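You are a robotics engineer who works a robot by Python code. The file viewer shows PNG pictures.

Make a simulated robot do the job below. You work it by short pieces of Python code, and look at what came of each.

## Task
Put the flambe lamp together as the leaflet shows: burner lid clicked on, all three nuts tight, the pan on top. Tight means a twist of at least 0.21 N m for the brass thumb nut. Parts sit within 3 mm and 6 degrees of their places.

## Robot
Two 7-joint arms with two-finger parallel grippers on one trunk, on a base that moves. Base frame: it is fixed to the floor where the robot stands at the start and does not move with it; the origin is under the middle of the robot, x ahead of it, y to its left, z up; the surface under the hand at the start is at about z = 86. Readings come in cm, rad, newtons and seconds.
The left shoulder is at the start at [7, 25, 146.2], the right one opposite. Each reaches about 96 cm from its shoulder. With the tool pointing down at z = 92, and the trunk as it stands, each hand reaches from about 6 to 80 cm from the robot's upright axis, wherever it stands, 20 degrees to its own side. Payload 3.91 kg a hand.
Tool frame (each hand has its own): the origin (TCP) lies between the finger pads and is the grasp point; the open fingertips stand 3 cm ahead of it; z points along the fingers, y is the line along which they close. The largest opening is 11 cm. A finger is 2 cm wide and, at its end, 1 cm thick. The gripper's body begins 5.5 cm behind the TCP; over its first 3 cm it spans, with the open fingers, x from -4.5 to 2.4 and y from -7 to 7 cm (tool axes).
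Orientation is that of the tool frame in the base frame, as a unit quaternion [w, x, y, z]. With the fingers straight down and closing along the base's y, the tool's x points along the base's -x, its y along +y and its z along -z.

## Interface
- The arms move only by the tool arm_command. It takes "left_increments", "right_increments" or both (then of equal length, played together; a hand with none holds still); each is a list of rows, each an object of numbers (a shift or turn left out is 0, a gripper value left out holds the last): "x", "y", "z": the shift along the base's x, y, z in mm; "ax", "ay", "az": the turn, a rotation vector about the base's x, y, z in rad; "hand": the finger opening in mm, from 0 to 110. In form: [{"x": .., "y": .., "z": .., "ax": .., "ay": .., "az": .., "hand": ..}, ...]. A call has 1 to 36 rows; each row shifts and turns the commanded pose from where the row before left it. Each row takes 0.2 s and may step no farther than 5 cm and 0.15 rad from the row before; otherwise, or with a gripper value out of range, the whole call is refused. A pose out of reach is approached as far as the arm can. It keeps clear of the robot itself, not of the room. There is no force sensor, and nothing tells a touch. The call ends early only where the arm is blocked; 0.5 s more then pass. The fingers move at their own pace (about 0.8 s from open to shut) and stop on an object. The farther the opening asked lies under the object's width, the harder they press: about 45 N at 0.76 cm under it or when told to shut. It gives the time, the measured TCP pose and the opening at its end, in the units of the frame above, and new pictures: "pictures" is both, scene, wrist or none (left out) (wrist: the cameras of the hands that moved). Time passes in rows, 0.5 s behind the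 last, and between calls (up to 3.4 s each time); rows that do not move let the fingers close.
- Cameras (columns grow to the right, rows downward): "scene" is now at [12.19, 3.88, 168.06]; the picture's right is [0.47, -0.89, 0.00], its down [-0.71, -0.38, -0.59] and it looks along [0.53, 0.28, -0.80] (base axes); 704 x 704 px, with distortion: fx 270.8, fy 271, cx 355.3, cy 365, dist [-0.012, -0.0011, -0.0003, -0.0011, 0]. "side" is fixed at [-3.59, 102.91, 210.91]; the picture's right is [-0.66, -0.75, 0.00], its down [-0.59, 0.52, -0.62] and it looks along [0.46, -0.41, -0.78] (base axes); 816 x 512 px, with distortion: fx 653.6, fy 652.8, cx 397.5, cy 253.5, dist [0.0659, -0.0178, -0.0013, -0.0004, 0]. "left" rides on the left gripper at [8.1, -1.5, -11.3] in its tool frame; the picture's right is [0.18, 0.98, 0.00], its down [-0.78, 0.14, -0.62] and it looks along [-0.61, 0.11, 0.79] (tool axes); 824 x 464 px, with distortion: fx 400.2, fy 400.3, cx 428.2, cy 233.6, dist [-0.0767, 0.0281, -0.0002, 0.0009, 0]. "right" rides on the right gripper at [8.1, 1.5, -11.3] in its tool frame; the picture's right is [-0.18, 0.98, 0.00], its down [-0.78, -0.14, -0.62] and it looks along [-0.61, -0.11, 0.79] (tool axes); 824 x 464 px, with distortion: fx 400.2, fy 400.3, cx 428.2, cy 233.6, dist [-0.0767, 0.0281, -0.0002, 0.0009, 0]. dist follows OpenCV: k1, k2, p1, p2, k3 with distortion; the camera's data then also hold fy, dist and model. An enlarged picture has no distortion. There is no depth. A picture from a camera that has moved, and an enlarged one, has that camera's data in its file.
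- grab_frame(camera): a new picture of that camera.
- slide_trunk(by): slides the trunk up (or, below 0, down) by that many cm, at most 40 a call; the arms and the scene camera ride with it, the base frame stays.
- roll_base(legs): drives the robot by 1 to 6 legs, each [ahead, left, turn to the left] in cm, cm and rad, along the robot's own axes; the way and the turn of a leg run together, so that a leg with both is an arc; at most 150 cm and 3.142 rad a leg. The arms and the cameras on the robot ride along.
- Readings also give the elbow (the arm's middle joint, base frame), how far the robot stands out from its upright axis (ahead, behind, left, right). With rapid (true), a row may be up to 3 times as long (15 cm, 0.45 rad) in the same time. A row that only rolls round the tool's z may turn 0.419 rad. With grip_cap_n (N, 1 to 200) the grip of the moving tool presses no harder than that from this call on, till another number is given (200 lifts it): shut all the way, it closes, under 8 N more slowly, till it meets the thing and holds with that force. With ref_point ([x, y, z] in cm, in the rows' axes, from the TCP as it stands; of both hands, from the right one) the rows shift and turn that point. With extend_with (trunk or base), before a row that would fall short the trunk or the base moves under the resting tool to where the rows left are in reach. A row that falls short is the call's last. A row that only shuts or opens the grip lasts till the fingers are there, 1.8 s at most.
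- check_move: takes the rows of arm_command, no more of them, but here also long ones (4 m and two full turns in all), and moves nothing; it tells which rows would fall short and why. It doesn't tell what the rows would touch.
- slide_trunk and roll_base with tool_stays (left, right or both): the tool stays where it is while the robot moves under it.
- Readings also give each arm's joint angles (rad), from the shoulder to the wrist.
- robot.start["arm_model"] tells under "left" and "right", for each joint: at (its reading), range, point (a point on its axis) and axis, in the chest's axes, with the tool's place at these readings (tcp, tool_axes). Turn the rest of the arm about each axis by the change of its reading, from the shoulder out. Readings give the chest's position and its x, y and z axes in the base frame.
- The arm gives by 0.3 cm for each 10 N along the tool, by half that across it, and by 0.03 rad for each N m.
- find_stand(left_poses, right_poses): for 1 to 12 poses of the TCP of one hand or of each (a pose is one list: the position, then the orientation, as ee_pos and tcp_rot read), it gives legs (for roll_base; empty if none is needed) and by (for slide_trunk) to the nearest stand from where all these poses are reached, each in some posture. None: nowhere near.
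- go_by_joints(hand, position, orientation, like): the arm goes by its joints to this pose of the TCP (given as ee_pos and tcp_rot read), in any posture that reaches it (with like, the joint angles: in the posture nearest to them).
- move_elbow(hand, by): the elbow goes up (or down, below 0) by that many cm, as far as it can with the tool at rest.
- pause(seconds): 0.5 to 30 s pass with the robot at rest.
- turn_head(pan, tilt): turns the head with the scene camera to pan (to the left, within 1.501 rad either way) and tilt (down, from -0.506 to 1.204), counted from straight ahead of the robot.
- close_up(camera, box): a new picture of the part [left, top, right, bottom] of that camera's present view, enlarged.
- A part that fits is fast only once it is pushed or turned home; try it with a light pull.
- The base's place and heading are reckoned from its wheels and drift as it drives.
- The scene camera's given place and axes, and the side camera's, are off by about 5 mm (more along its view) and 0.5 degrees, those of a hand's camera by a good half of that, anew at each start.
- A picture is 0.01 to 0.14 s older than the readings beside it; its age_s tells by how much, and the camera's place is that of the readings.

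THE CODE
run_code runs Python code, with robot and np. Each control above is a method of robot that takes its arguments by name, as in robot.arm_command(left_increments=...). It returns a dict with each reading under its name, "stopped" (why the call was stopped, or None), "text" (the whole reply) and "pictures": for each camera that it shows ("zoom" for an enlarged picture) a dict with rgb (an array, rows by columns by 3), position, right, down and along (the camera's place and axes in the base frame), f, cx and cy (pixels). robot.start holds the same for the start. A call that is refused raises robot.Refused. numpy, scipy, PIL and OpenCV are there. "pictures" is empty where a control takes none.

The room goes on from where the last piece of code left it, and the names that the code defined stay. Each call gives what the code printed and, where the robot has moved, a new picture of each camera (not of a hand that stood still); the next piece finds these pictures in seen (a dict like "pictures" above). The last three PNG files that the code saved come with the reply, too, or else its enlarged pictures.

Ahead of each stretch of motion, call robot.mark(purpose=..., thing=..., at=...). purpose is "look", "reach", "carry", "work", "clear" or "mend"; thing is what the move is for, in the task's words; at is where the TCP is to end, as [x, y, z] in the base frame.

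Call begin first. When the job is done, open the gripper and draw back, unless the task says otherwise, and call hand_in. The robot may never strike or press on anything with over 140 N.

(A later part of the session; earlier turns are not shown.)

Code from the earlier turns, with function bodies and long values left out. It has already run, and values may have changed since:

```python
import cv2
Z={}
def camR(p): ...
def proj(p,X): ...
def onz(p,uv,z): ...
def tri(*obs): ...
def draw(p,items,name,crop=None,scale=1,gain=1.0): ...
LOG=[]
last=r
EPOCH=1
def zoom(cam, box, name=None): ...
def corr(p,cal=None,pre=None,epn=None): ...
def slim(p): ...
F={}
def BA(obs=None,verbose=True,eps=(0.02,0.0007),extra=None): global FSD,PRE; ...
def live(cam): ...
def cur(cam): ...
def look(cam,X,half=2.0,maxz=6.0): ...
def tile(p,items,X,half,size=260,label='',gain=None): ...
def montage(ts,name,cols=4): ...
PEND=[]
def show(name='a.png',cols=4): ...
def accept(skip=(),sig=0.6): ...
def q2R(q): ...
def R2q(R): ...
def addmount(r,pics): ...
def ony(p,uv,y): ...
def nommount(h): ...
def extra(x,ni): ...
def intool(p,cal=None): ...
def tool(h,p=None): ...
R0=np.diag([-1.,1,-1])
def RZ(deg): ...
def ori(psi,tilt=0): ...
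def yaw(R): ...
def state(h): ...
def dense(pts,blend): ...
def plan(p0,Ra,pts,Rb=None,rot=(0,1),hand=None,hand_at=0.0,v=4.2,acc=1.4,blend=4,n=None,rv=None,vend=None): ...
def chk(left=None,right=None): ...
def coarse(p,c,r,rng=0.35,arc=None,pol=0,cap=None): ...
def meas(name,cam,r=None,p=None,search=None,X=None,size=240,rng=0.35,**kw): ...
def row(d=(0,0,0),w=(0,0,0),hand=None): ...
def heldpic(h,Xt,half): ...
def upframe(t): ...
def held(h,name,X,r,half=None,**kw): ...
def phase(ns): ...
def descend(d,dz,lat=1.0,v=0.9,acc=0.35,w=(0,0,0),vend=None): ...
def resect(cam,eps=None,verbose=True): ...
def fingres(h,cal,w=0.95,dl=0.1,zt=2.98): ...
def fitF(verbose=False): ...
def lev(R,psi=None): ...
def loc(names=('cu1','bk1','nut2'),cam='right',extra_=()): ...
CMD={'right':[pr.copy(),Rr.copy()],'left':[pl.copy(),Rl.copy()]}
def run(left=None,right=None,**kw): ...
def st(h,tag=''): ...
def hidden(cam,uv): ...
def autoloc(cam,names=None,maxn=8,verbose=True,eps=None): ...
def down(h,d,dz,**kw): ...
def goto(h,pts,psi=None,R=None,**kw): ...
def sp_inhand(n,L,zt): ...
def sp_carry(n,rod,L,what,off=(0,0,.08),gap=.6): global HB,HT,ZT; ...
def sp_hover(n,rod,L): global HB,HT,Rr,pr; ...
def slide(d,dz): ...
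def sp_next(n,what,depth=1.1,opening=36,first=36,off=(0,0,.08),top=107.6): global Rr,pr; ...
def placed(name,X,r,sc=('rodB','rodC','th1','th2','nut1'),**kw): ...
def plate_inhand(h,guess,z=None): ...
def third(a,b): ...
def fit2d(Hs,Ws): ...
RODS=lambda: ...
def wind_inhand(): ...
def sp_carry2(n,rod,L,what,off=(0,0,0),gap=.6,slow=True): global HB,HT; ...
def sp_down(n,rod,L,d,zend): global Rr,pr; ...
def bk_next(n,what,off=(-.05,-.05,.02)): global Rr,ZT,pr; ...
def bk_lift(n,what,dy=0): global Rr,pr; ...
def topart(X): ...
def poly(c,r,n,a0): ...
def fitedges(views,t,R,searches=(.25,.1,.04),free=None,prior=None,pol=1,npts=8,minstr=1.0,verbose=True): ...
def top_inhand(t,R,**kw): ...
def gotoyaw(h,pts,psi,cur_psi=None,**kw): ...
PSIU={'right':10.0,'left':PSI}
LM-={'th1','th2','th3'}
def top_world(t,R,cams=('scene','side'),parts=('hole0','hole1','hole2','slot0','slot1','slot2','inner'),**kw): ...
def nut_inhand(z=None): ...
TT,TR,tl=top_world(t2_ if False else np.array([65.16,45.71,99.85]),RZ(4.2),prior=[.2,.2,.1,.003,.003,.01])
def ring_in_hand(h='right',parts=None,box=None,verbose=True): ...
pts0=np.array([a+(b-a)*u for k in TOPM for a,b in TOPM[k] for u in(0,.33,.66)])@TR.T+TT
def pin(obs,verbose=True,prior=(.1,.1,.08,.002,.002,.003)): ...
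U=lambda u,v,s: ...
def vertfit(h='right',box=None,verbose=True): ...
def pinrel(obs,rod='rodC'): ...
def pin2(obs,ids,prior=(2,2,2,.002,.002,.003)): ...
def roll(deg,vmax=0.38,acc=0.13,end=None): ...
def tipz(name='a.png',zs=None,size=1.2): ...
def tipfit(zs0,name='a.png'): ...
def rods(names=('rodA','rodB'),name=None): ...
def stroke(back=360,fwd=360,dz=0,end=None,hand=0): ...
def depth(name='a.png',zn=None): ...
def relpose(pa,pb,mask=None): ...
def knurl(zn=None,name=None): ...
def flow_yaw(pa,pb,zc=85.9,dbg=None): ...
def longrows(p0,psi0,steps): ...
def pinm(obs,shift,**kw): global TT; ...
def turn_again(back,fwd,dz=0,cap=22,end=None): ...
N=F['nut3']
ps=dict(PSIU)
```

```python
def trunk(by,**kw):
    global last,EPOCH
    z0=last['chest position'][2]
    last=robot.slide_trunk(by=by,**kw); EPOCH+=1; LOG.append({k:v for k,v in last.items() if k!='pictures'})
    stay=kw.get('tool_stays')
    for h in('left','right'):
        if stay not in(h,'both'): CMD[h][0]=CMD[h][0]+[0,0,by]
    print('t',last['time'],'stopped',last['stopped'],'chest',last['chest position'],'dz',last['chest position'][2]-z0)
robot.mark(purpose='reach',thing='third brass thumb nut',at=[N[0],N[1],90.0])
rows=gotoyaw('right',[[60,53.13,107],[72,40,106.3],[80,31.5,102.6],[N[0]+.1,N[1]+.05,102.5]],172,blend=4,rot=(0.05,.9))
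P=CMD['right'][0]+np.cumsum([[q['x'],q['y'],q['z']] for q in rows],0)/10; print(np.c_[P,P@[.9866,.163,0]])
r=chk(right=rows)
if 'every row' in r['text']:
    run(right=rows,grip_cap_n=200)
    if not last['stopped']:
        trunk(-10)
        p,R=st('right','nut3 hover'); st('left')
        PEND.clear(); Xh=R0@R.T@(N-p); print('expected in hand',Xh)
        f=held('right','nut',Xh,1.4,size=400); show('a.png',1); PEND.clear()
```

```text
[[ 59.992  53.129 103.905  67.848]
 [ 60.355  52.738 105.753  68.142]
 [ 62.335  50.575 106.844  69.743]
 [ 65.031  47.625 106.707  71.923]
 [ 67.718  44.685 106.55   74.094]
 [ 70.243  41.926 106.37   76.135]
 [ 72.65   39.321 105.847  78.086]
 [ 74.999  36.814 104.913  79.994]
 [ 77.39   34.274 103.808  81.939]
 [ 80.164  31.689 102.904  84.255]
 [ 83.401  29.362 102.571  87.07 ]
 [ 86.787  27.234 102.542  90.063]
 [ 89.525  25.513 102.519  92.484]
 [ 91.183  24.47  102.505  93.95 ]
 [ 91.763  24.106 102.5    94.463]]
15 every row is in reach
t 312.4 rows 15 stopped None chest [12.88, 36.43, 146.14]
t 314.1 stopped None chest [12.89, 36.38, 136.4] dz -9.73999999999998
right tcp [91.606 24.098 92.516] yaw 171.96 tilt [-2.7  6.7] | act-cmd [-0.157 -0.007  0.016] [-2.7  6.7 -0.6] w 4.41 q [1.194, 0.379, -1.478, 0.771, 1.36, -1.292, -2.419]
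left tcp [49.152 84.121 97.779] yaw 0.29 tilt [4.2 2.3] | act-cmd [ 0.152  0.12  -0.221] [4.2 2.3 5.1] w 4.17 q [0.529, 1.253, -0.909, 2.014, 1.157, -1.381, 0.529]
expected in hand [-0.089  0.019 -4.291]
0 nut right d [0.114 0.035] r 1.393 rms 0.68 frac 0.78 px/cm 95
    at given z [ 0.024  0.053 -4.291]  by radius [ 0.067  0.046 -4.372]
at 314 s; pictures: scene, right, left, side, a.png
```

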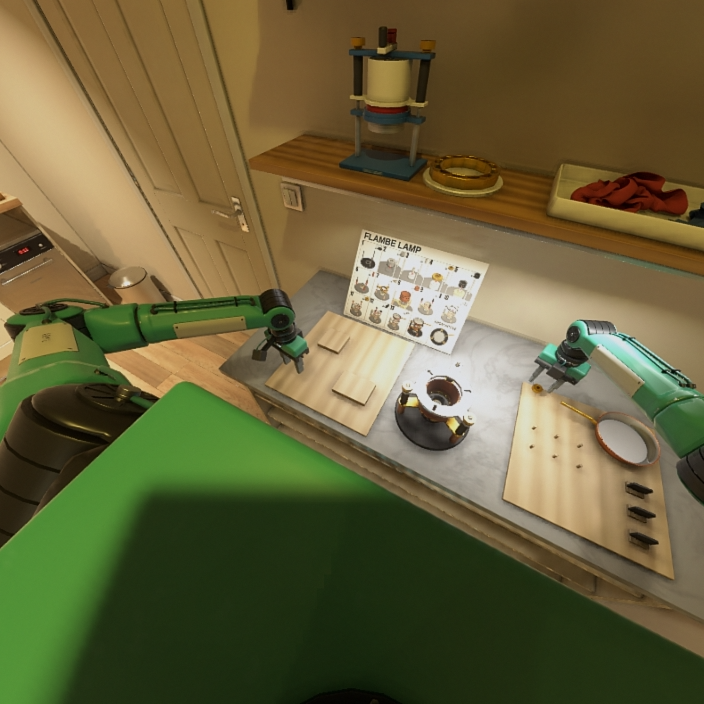

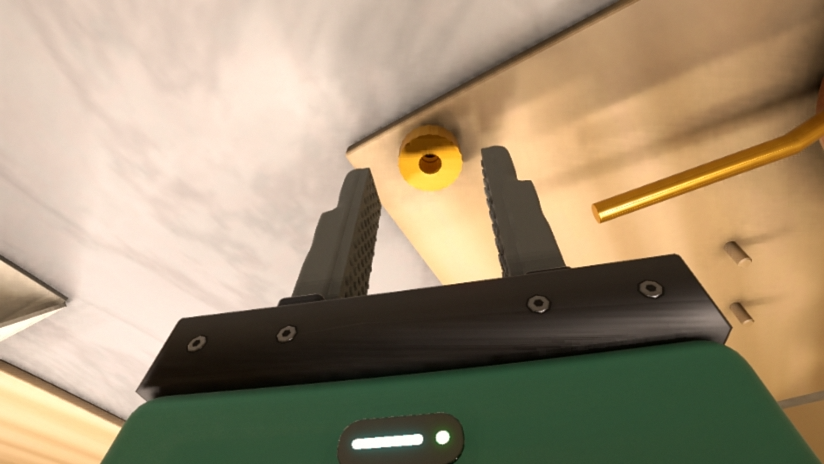

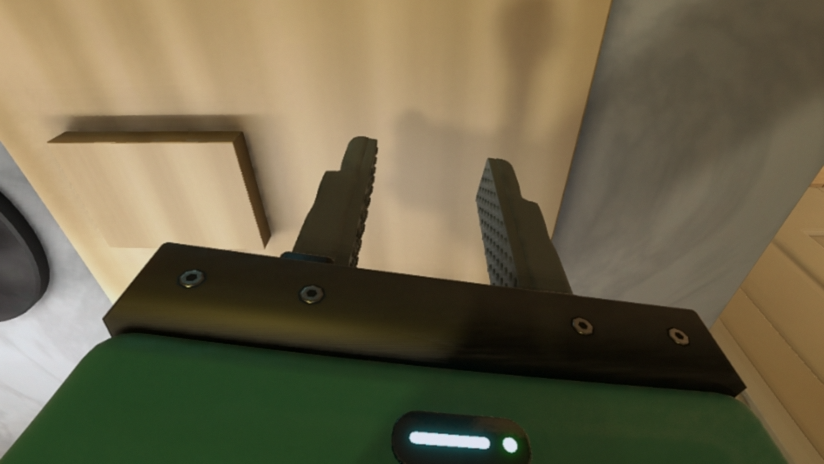

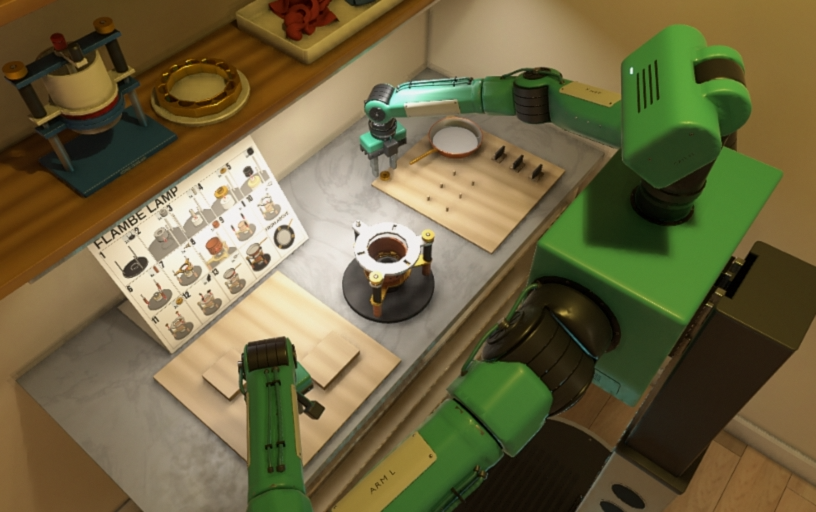

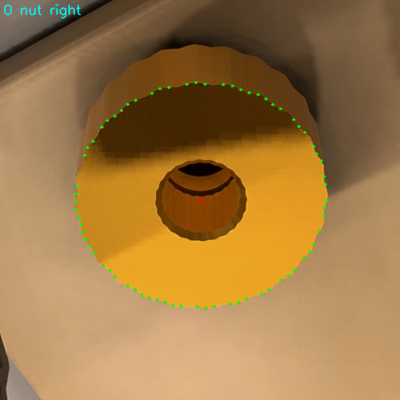

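```python
Z['pan_r3']=corr(zoom('right',[560,60,824,260])); Z['pan_r3f']=corr(cur('right'))
PEND.clear()
for nm,X,r_,kw in(('nutC',[61.103,37.455,101.33],1.4,{}),('nutB',[59.927,53.344,101.33],1.4,{}),('rodA',F['rodA'],.297,{'pol':-1})):
    fs=[meas(nm,c,r=r_,X=X,size=240,**kw) for c in('side','scene')]; print('   ',tri(*[(q['p'],q['uv']) for q in fs]))
show('b.png',6); PEND.clear()
t_,R_,tl=top_world(TT,TR,parts=('slot0','slot1','slot2','hole0','inner')); print(t_-TT)
for c in('scene',):
    Z['pan_lo']=look(c,[88.9,0.5,89.0],8.5); Z['hnd_lo']=look(c,[88.4,12.5,90],6.5); Z['nut3_lo']=look(c,F['nut3'],2)
    for i,X in enumerate([(66.0,-6.6,88.5),(71.8,-5.5,88.5),(77.6,-4.5,88.5)]): Z[f'fin{i}_lo']=look(c,X,3.0)
d=R@R0@np.array([0.03,0.05,0]); d[2]=0
rows=descend(d,2.5,lat=1.2)+[row(),{'hand':0.}]
r=chk(right=rows); run(right=rows)
p,R=st('right','nut3 grip')
ZN=-1.84
f,t=nut_inhand(); montage(t,'a.png',1)
```

```text
0 nutC side d [ 0.038 -0.056] r 1.398 rms 0.20 frac 0.96 px/cm 27
1 nutC scene d [ 0.039 -0.073] r 1.406 rms 0.24 frac 0.99 px/cm 23
    (array([ 61.161,  37.379, 101.298]), [0.0, 0.0])
2 nutB side d [-0.026 -0.037] r 1.401 rms 0.29 frac 0.97 px/cm 29
3 nutB scene d [-0.02  -0.039] r 1.405 rms 0.24 frac 0.98 px/cm 23
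    (array([ 59.906,  53.305, 101.327]), [0.0, 0.0])
4 rodA side d [-0.007  0.019] r 0.296 rms 0.19 frac 1.00 px/cm 27
5 rodA scene d [ 0.013 -0.002] r 0.289 rms 0.15 frac 1.00 px/cm 21
    (array([ 74.297,  46.408, 101.373]), [0.01, 0.01])
fit t [65.171 45.65  99.832] rot(deg) [ 0.114 -0.096  4.517] inliers 238/255 rms 0.89
[-0.018 -0.029  0.004]
8 every row is in reach
t 316.1 rows 8 stopped None chest [12.93, 36.39, 136.4]
right tcp [91.577 24.026 90.099] yaw 172.01 tilt [-2.2  5.5] | act-cmd [-0.15  -0.034  0.099] [-2.2  5.5  0.4] w 2.61 q [1.161, 0.349, -1.473, 0.71, 1.349, -1.253, -2.45]
0 nut right d [ 0.04  -0.028] r 1.410 rms 0.73 frac 0.76 px/cm 96
    at given z [ 0.04  -0.028 -1.84 ]  by radius [-0.019 -0.017 -1.746]
at 316 s; pictures: scene, right, side, b.png, a.png
```

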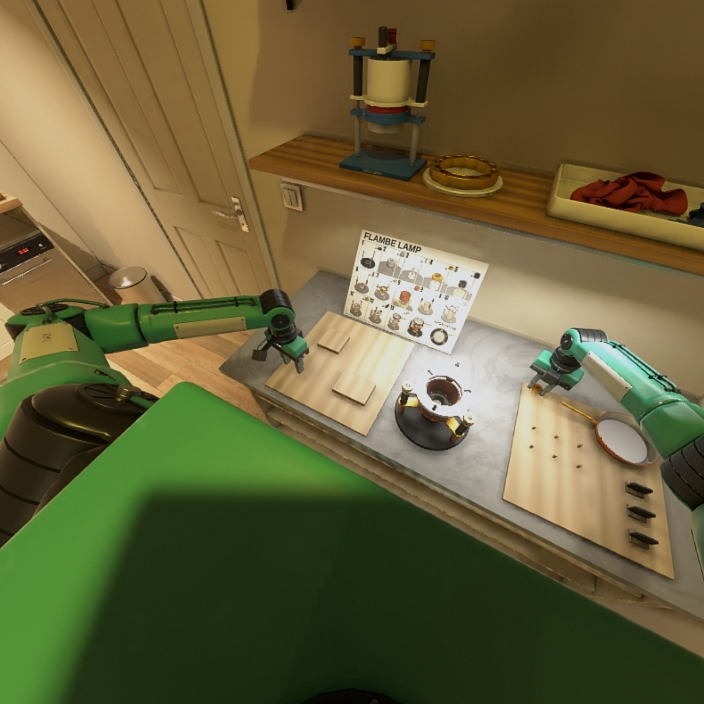

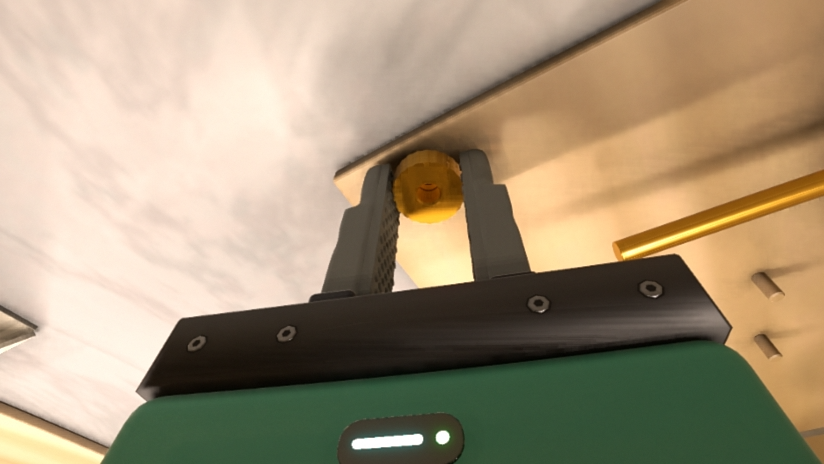

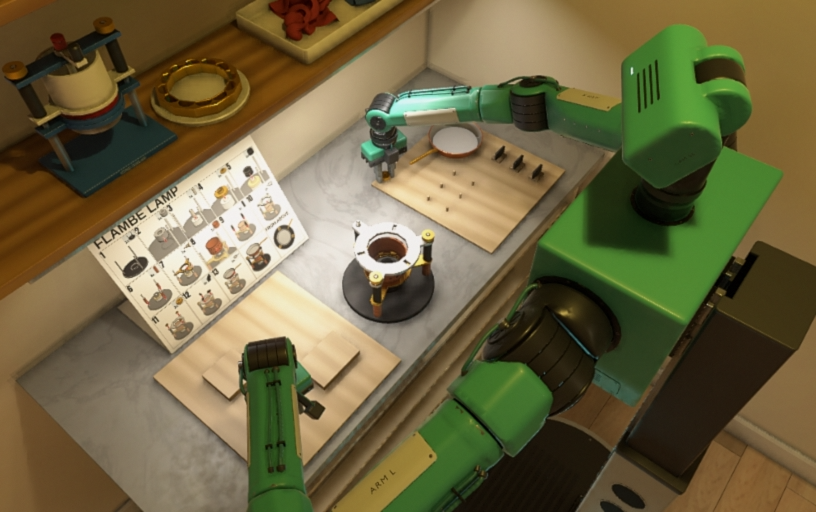

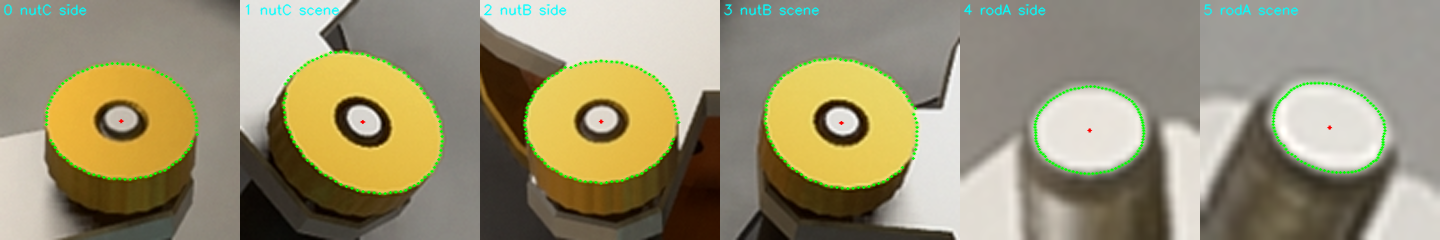

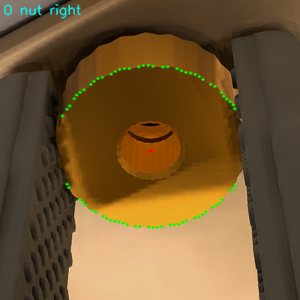

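```python
LM.discard('nut3'); LM.discard('rodB')
A=np.array([74.285,46.41,101.397])
for hi,lo in((235,-125),(242,-135),(248,-142),(255,-150)):
    rr=longrows(CMD['right'][0],PSIU['right'],[([90.5,25,98],172),([78.5,38,104.5],hi-30),([A[0],A[1],106],hi),([A[0],A[1],103.3],hi),([A[0],A[1],103.3],lo)])
    print(hi,lo,end=' '); r=chk(right=rr)
print(r.keys())
```

```text
235 -125 10 every row is in reach
242 -135 11 right hand would fall short: row 11 (row 11: joint 6, 7 at its end (1 is at the shoulder); short by 0.2 cm and 0.209 rad; another posture of the arm reaches the last pose; with extend_with the robot looks for a place from which the rows are in reach)
248 -142 11 right hand would fall short: row 11 (row 11: joint 6, 7 at its end (1 is at the shoulder); short by 0.1 cm and 0.349 rad; another posture of the arm reaches the last pose; with extend_with the robot looks for a place from which the rows are in reach)
255 -150 11 right hand would fall short: row 3, 4, 11 (row 3: joint 7 at its end (1 is at the shoulder); short by 2.5 cm and 0.14 rad; another posture of the arm reaches the last pose; with extend_with the robot looks for a place from which the rows are in reach)
dict_keys(['stopped', 'text', 'right hand would fall short', 'pictures'])
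at 316 s; pictures: scene, side
```

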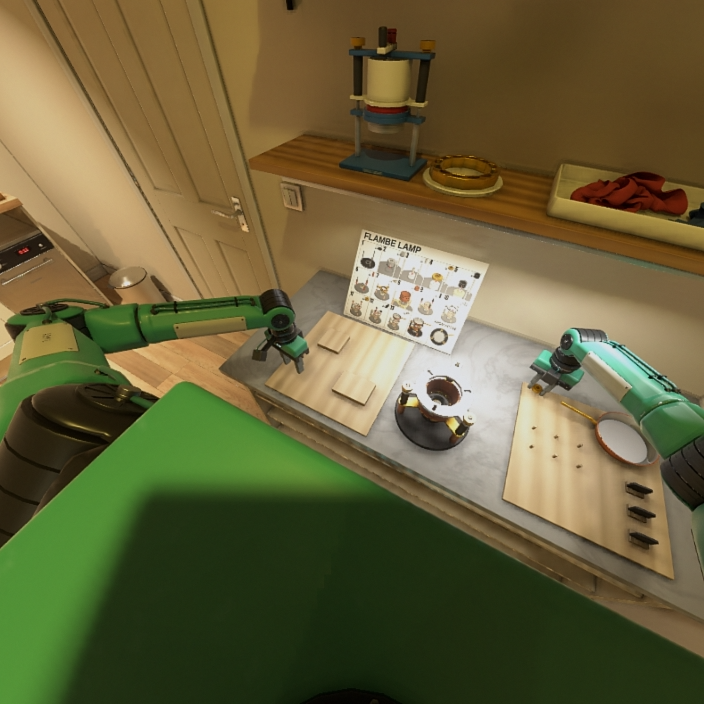

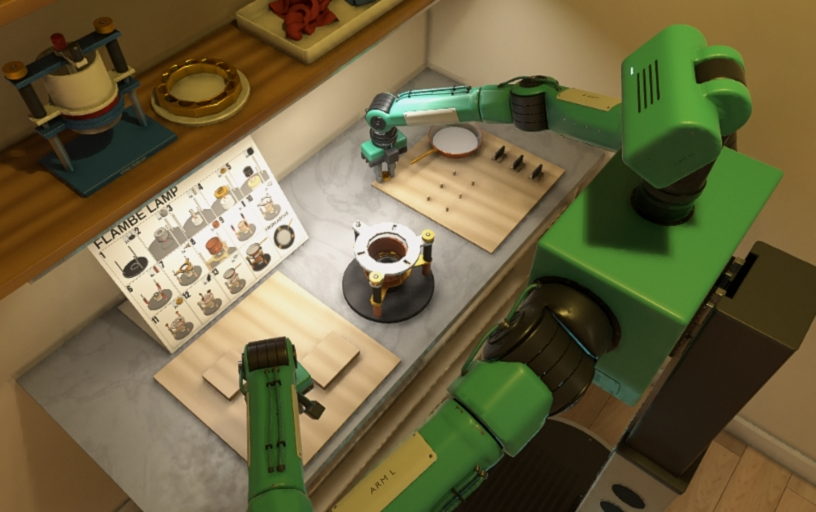

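```python
robot.mark(purpose='carry',thing='third brass thumb nut',at=[A[0],A[1],103.5])
tgt=np.array([A[0]+.14,A[1]-.02,0])
rows=gotoyaw('right',[[91.2,24.5,97],[79,37,103.8],[tgt[0],tgt[1],107],[tgt[0],tgt[1],105.2]],238,blend=4,v=3.4,acc=0.9,vend=(1.2,0.8),rot=(0.15,.92))
P=CMD['right'][0]+np.cumsum([[q['x'],q['y'],q['z']] for q in rows],0)/10; print(np.c_[P,P@[.9866,.163,0]])
r=chk(right=rows)
if 'every row' in r['text']:
    run(right=rows)
    p,R=st('right','nut3 over A')
    f,t=nut_inhand()
    pic2=corr(zoom('right',[330,80,530,192]))
    draw(pic2,[pts0,(A-[0,0,1.57],0.4),(A,0.3)],'a.png',scale=1.4,gain=1.0)
    ps=look('side',A+[0,0,1],3.5); pc=look('scene',A+[0,0,1],3.5); nt=p+R@R0@f['c_r']
    montage([tile(q,[(nt,1.4),(A,.3)],A+[0,0,1],3,500) for q in(ps,pc)],'b.png',2)
```

```text
[[ 91.693  24.088  90.445  94.391]
 [ 91.6    24.166  91.685  94.311]
 [ 91.426  24.316  93.717  94.164]
 [ 90.645  25.083  96.314  93.519]
 [ 88.895  26.862  98.264  92.082]
 [ 86.883  28.923  99.406  90.433]
 [ 85.068  30.783 100.418  88.946]
 [ 83.352  32.541 101.374  87.539]
 [ 81.664  34.27  102.315  86.156]
 [ 80.032  36.123 103.25   84.848]
 [ 78.515  38.283 104.179  83.704]
 [ 77.106  40.888 105.125  82.737]
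 [ 75.95   43.261 105.927  81.983]
 [ 75.111  44.982 106.332  81.436]
 [ 74.611  46.009 106.221  81.11 ]
 [ 74.43   46.381 105.64   80.992]
 [ 74.425  46.39  105.2    80.989]]
17 every row is in reach
t 319.7 rows 17 stopped None chest [12.94, 36.47, 135.84]
right tcp [ 74.348  46.267 105.209] yaw -122.13 tilt [-3.7  0.9] | act-cmd [-0.077 -0.123  0.009] [-3.7  0.9 -2.1] w 2.61 q [1.358, 0.267, -1.557, 1.408, 1.372, -1.496, -2.831]
0 nut right d [ 0.042 -0.025] r 1.411 rms 0.67 frac 0.75 px/cm 96
    at given z [ 0.042 -0.025 -1.84 ]  by radius [-0.02  -0.014 -1.74 ]
at 320 s; pictures: scene, right, side, a.png, b.png
```

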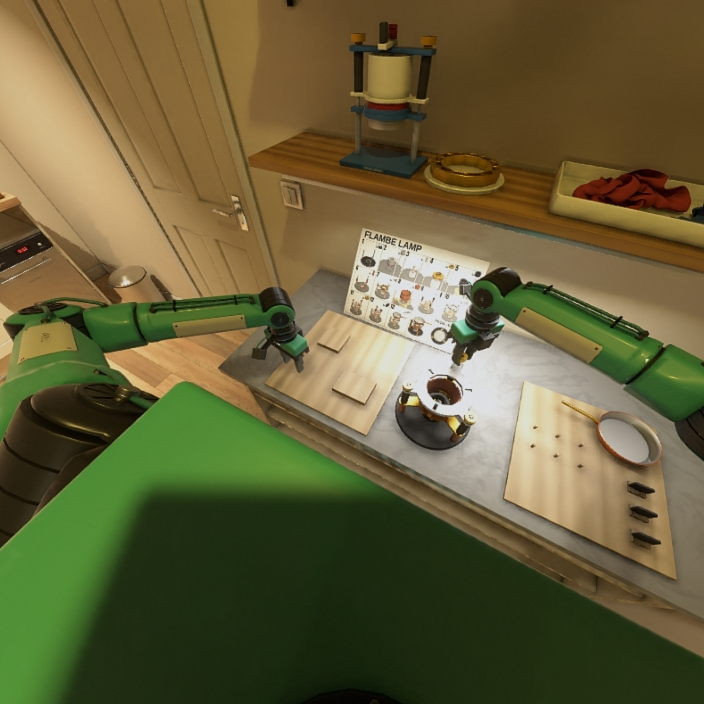

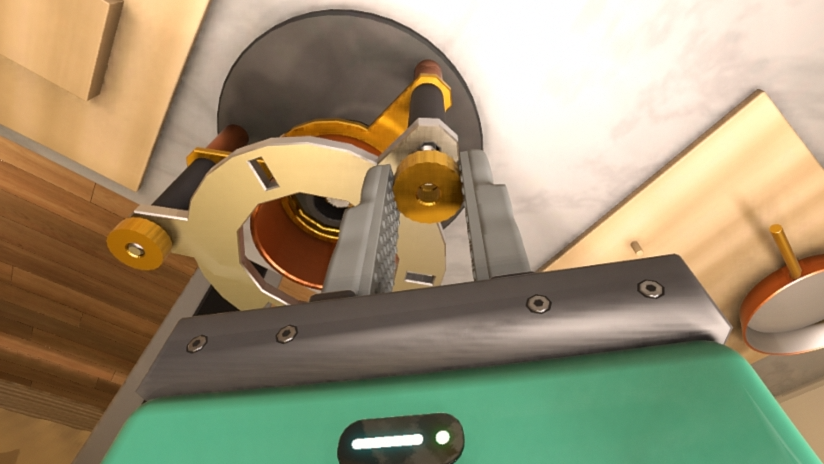

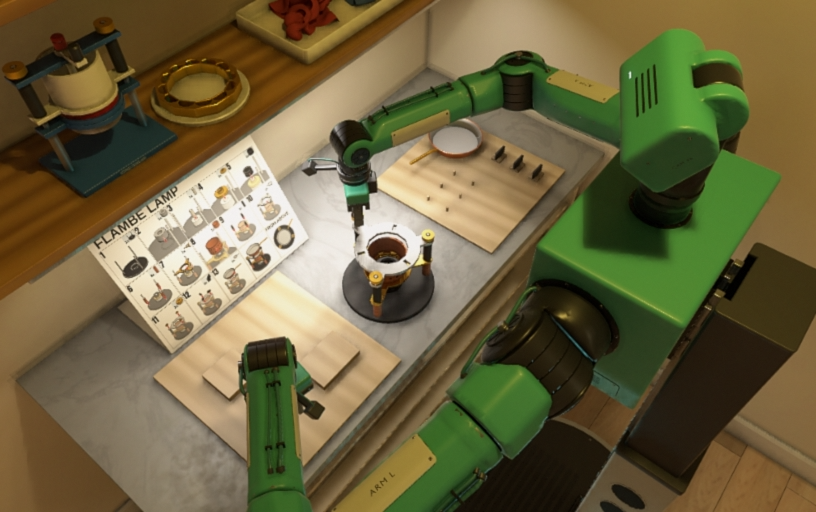

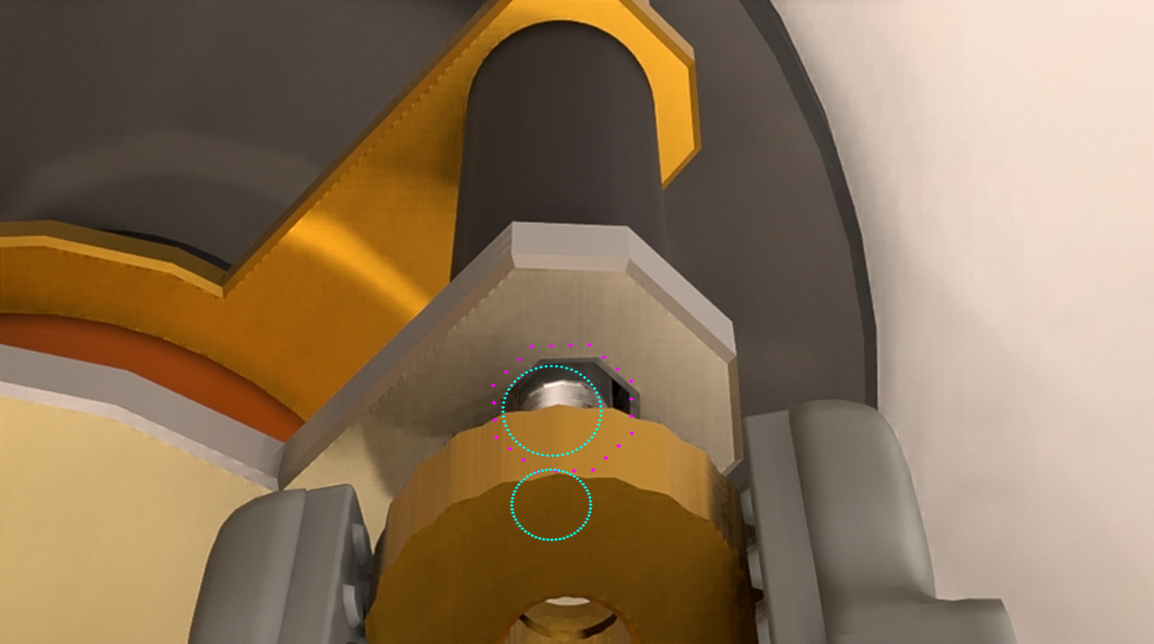

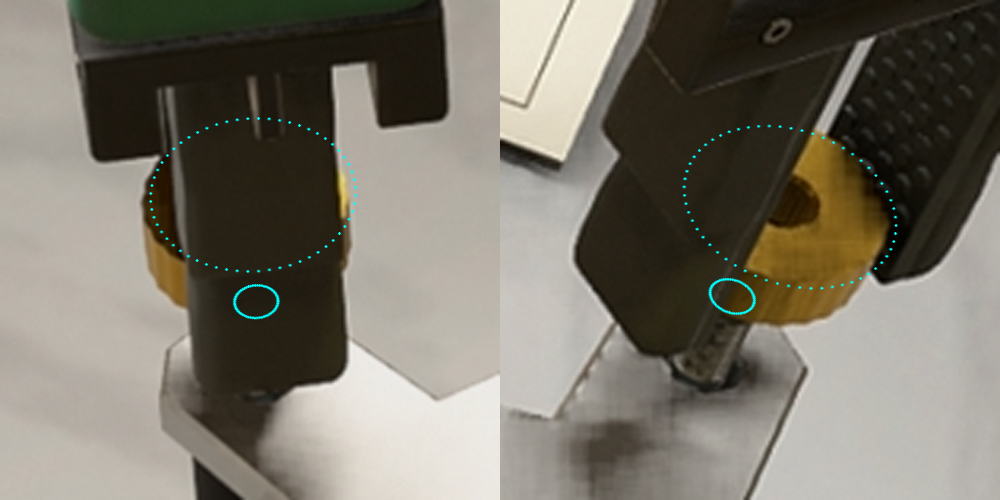

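```python
obs=[(pic2,U(*q,1.4)) for q in[(540,358),(597,357),(640,392)]]
sh=np.mean([onz(pic2,U(*a,1.4),99.83)-onz(pic2,U(*b,1.4),99.83) for a,b in(((540,358),(532,346)),((597,357),(590,344)),((640,392),(632,380)))],0)
nb=p+R@R0@(np.array([0,-.018,-1.77-1.5]))
print('apparent shift',sh,'needed',(A+sh-nb))
PEND.clear()
f2=meas('nut','scene',r=1.4,X=nt,arc=[(-50,110)],fixr=True,size=400,rng=0.15)
f3=meas('nutB','right',r=1.4,X=[59.906,53.305,101.327],size=400)
show('b.png',2); PEND.clear(); print('by scene',A-f2['c'])
```

```text
apparent shift [-0.026 -0.121  0.   ] needed [-0.071  0.025 -0.542]
0 nut scene d [0.059 0.119] r 1.400 rms 0.45 frac 0.82 px/cm 22
1 nutB right d [-0.005 -0.136] r 1.399 rms 0.64 frac 0.98 px/cm 71
by scene [-0.12   0.006 -2.072]
at 320 s; pictures: b.png
```

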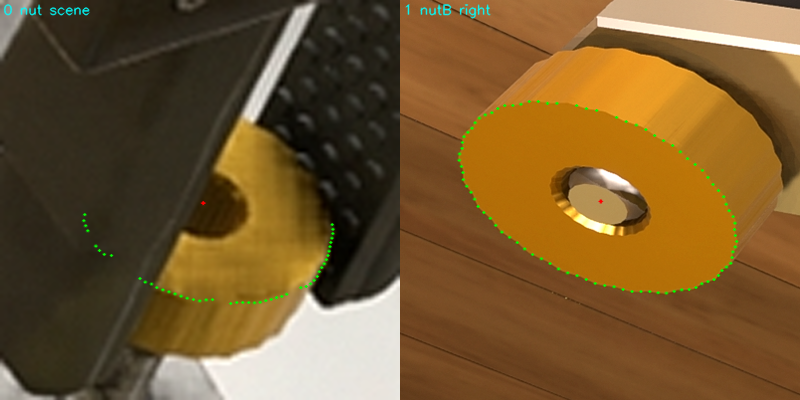

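```python
run(right=descend([-.09,.02,0],1.8,lat=0.35,v=0.4,acc=0.15))
p,R=st('right','nut3 on A'); ZN=-1.77; d0=depth('b.png')
if -0.52<d0<-0.40:
    robot.mark(purpose='work',thing='third brass thumb nut',at=[A[0],A[1],103.25])
    rows=[row([0,0,-.05])]+roll(335,vmax=0.41,acc=0.16); r=chk(right=rows)
    if 'every row' in r['text']:
        run(right=rows); p,R=st('right','A stroke 1'); depth(); print([l for l in last['text'].split('\n') if 'allow' in l or 'elbow' in l])
```

```text
t 321.2 rows 7 stopped None chest [12.96, 36.45, 135.85]
right tcp [ 74.264  46.346 103.586] yaw -122.08 tilt [-1.6 -0.9] | act-cmd [-0.071 -0.064  0.186] [-1.6 -0.9 -1.3] w 2.61 q [1.335, 0.262, -1.567, 1.396, 1.353, -1.477, -2.834]
nut in hand [-0.012 -0.014 -1.759] tip relative to nut top -0.452 (score 0.95)
18 every row is in reach
t 325.2 rows 18 stopped None chest [12.97, 36.47, 136.11]
right tcp [ 74.332  46.29  103.274] yaw -97.42 tilt [-5.7 -0.6] | act-cmd [-0.003 -0.12  -0.076] [-5.7 -0.6 -7.2] w 2.61 q [0.916, 0.119, -0.922, 1.389, 0.784, -1.885, 2.791]
nut in hand [-0.002 -0.022 -1.774] tip relative to nut top -0.332 (score 1.29)
['left_elbow: [16.52, 100.32, 124.69]', 'right_elbow: [55.92, 15.35, 112.81]', "right joints allow a turn about the tool's z of: [0.349, -5.934]"]
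at 325 s; pictures: scene, right, side, b.png, a.png
```

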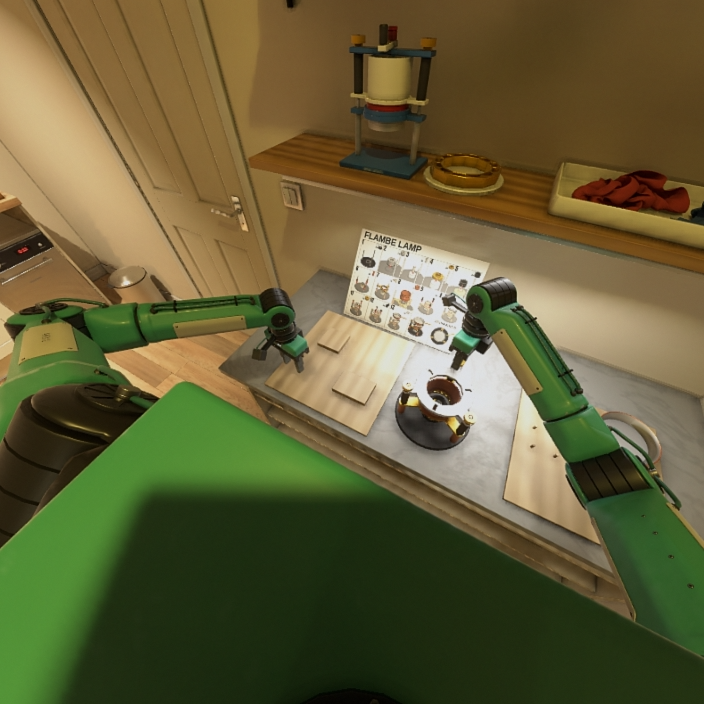

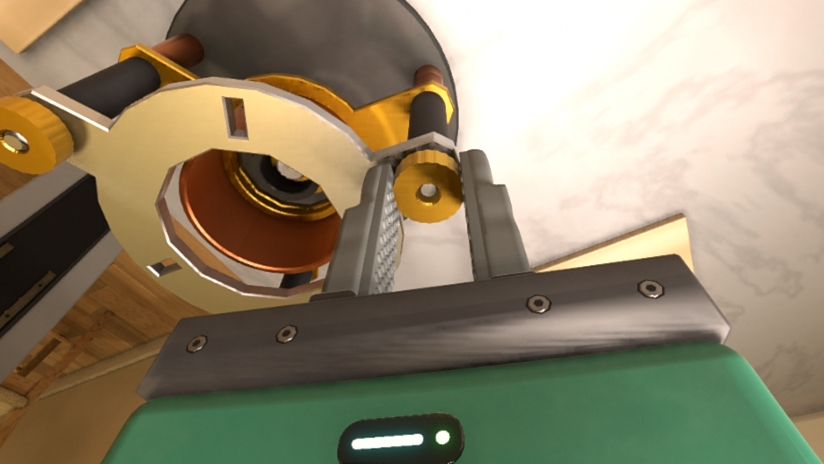

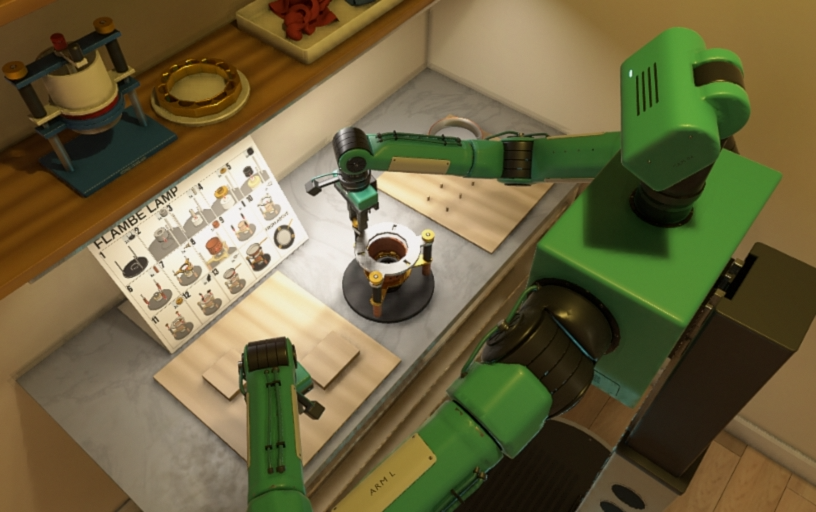

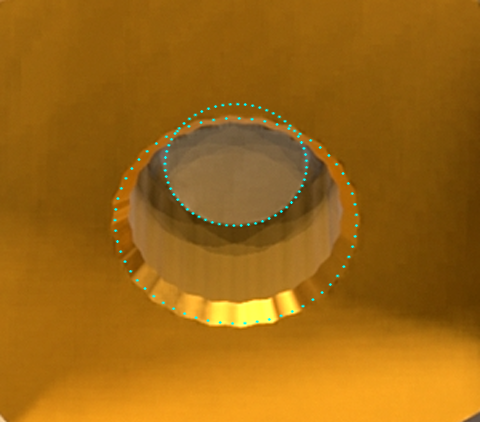

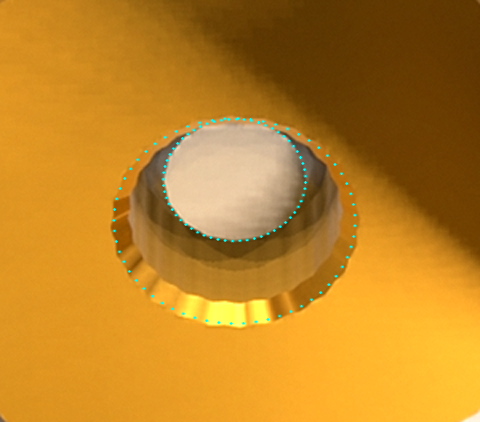

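```python
exp=-0.332
for i,dz in enumerate((0,-0.05,-0.05)):
    turn_again(335,335,dz=dz); st('right','A stroke %d'%(i+2)); ZN=-1.75-0.07*(i+1); dd=depth(); exp+=0.118
    if last['stopped'] or abs(dd-exp)>0.03: print('unexpected'); break
PEND.clear(); fs=[meas('nutC',c,r=1.4,X=[61.161,37.379,101.298],size=300) for c in('side','scene')]; PEND.clear()
```

```text
t 334.2 rows 17 stopped None chest [12.87, 36.62, 136.23]
right tcp [ 74.277  46.362 103.212] yaw -97.33 tilt [-1.6  3.6] | act-cmd [-0.058 -0.048 -0.138] [-1.6  3.6 -5.6] w 2.61 q [0.915, 0.122, -0.925, 1.388, 0.789, -1.876, 2.791]
nut in hand [ 0.061 -0.019 -1.646] tip relative to nut top -0.212 (score 1.65)
t 343.1 rows 17 stopped None chest [12.91, 36.57, 136.08]
right tcp [ 74.278  46.479 103.212] yaw -97.19 tilt [-4.9  0.8] | act-cmd [-0.057  0.069 -0.088] [-4.9  0.8 -3.2] w 2.65 q [0.93, 0.133, -0.951, 1.388, 0.813, -1.866, 2.805]
nut in hand [ 0.046 -0.026 -1.78 ] tip relative to nut top -0.092 (score 1.68)
t 351.8 rows 17 stopped None chest [12.76, 36.51, 136.09]
right tcp [ 74.246  46.189 103.085] yaw -97.41 tilt [-6.6  0.9] | act-cmd [-0.089 -0.221 -0.165] [-6.6  0.9 -7. ] w 2.66 q [0.932, 0.136, -0.958, 1.391, 0.817, -1.862, 2.812]
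nut in hand [-0.055 -0.023 -1.877] tip relative to nut top 0.024 (score 1.70)
0 nutC side d [-0.004 -0.   ] r 1.401 rms 0.22 frac 0.98 px/cm 27
1 nutC scene d [0.016 0.016] r 1.404 rms 0.25 frac 0.99 px/cm 23
at 352 s; pictures: scene, side, a.png
```

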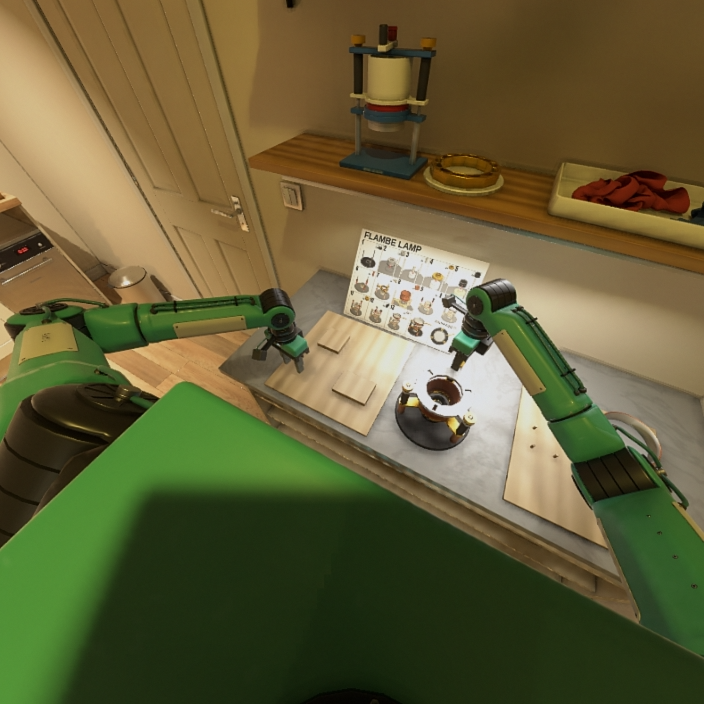

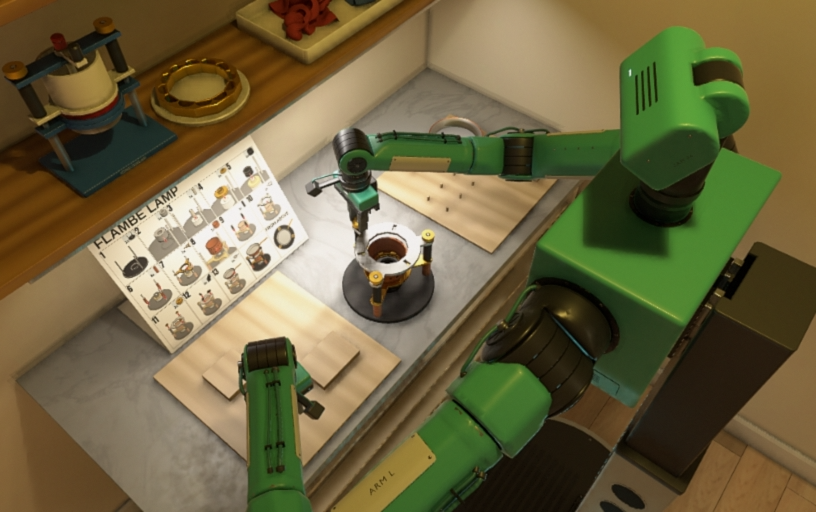

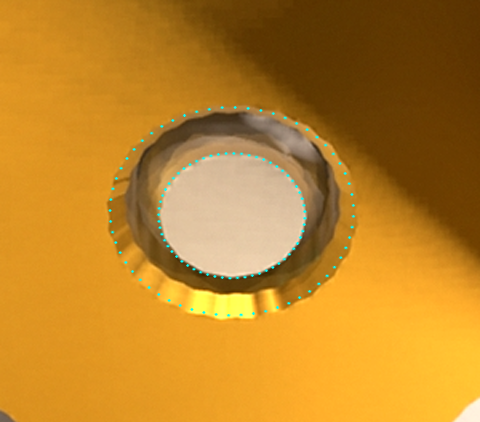

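```python
run(right=[row([0,0,0],hand=38)]+roll(-335,vmax=0.415,acc=0.2)+[{'hand':0.}],grip_cap_n=30); st('right','A regrip'); ZN=-1.88; knurl()
run(right=roll(182,vmax=.38,acc=.15,end=(50,.13)))
p,R=st('right','A nip'); knurl(); depth()
Z['nipA']=cur('right')
PEND.clear(); fs=[meas('nutC',c,r=1.4,X=[61.161,37.379,101.298],size=300) for c in('side','scene')]; PEND.clear()
```

```text
t 356.9 rows 19 stopped None chest [12.72, 36.51, 136.13]
right tcp [ 74.326  46.45  103.323] yaw -121.94 tilt [-1.   2.8] | act-cmd [-0.009  0.04   0.073] [-1.   2.8  1.1] w 2.68 q [1.335, 0.258, -1.581, 1.386, 1.36, -1.459, -2.841]
knurl phase in hand (deg mod 15, amp) [(7.97, 0.014), (8.35, 0.014)]
t 360.4 rows 15 stopped None chest [12.72, 36.48, 136.06]
right tcp [ 74.303  46.348 103.21 ] yaw 56.31 tilt [ 2.5 -2.5] | act-cmd [-0.032 -0.062 -0.04 ] [ 2.5 -2.5  5.6] w 2.68 q [1.169, 0.244, -1.33, 1.395, 1.159, -1.625, 0.281]
knurl phase in hand (deg mod 15, amp) [(6.33, 0.013), (6.23, 0.012)]
nut in hand [ 0.02  -0.017 -1.959] tip relative to nut top 0.064 (score 1.77)
0 nutC side d [-0.005  0.   ] r 1.400 rms 0.17 frac 0.97 px/cm 27
1 nutC scene d [0.025 0.017] r 1.405 rms 0.26 frac 0.98 px/cm 23
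at 360 s; pictures: scene, right, side, a.png
```

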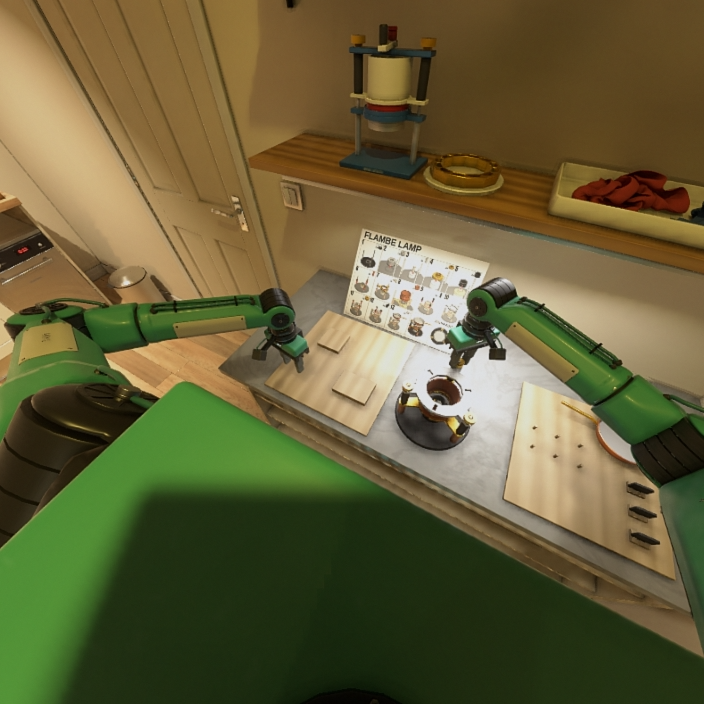

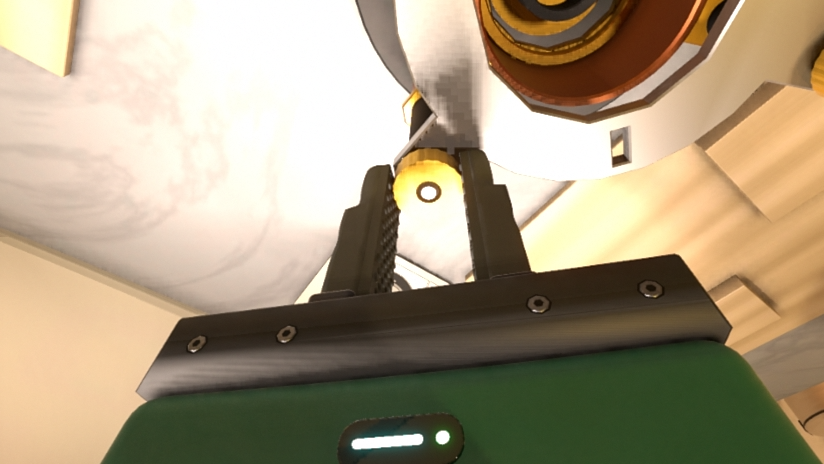

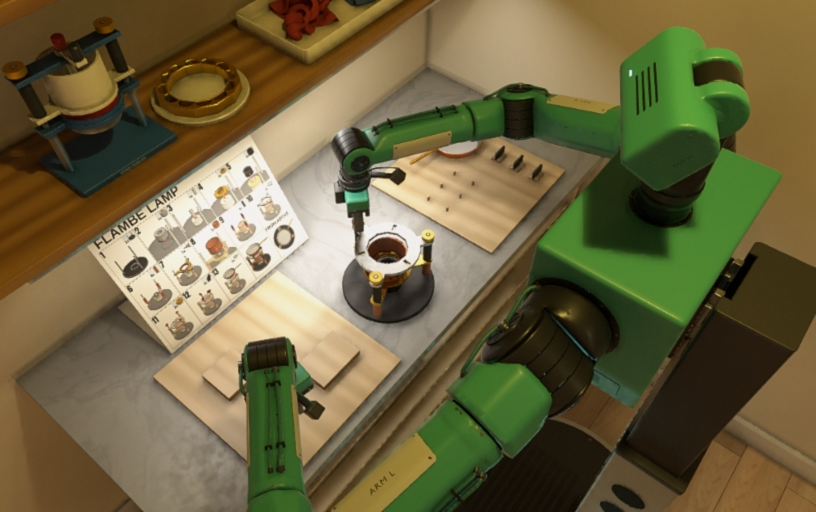

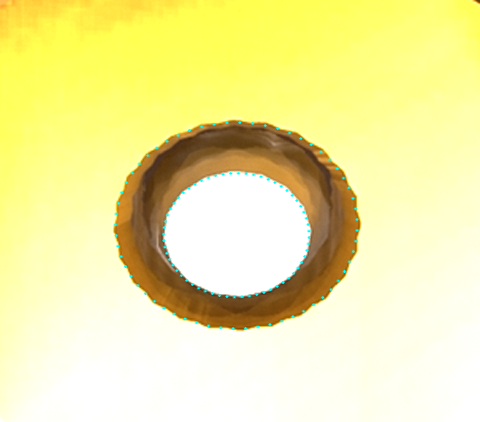

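```python
run(right=[{'hand':38.}])
p,R=st('right','A released'); x=flow_yaw(Z['nipA'],cur('right')); knurl()
for c in('scene','side'):
    for i,X in enumerate([(66.0,-6.6,88.5),(71.8,-5.5,88.5),(77.6,-4.5,88.5)]): Z[f'fin{i}_{c}2']=look(c,X,3.0)
def crop(p,X,half,size,gain=1.0,gamma=1.0):
    uv=proj(p,X)[0]; dep=(np.array(X)-p['position'])@camR(p)[2]; h=half*p['f']/dep; s=size/(2*h)
    M=np.array([[s,0,size/2-s*uv[0]],[0,s,size/2-s*uv[1]]]); im=cv2.warpAffine(p['rgb'],M,(size,size),flags=cv2.INTER_CUBIC)
    im=np.clip(255*(im/255.*gain)**gamma,0,255).astype(np.uint8); return im,(lambda u,v:np.array([(u-size/2)/s+uv[0],(v-size/2)/s+uv[1]])),(lambda q:(np.atleast_2d(q)-uv)*s+size/2)
FX=[(66.0,-6.6,88.5),(71.8,-5.5,88.5),(77.6,-4.5,88.5)]
CR={}
for c in('scene2','side2'):
    for i in range(3): CR[c,i]=crop(Z[f'fin{i}_{c}'],FX[i],3.4,500,gamma=.6)
montage([CR[c,i][0] for c in('scene2','side2') for i in range(3)],'a.png',3)
```

```text
t 360.9 rows 1 stopped None chest [12.81, 36.55, 136.11]
right tcp [ 74.066  46.281 103.332] yaw 55.86 tilt [ 0.6 -1.3] | act-cmd [-0.269 -0.129  0.082] [ 0.6 -1.3 -2.3] w 3.76 q [1.168, 0.243, -1.328, 1.395, 1.159, -1.627, 0.29]
hand moved [-0.055  0.03   0.052] turned (mrad) [ -2.8   2.5 -12.4] n 274 median res px 0.26
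knurl phase in hand (deg mod 15, amp) [(6.87, 0.013), (6.97, 0.015)]
at 361 s; pictures: scene, right, side, a.png
```

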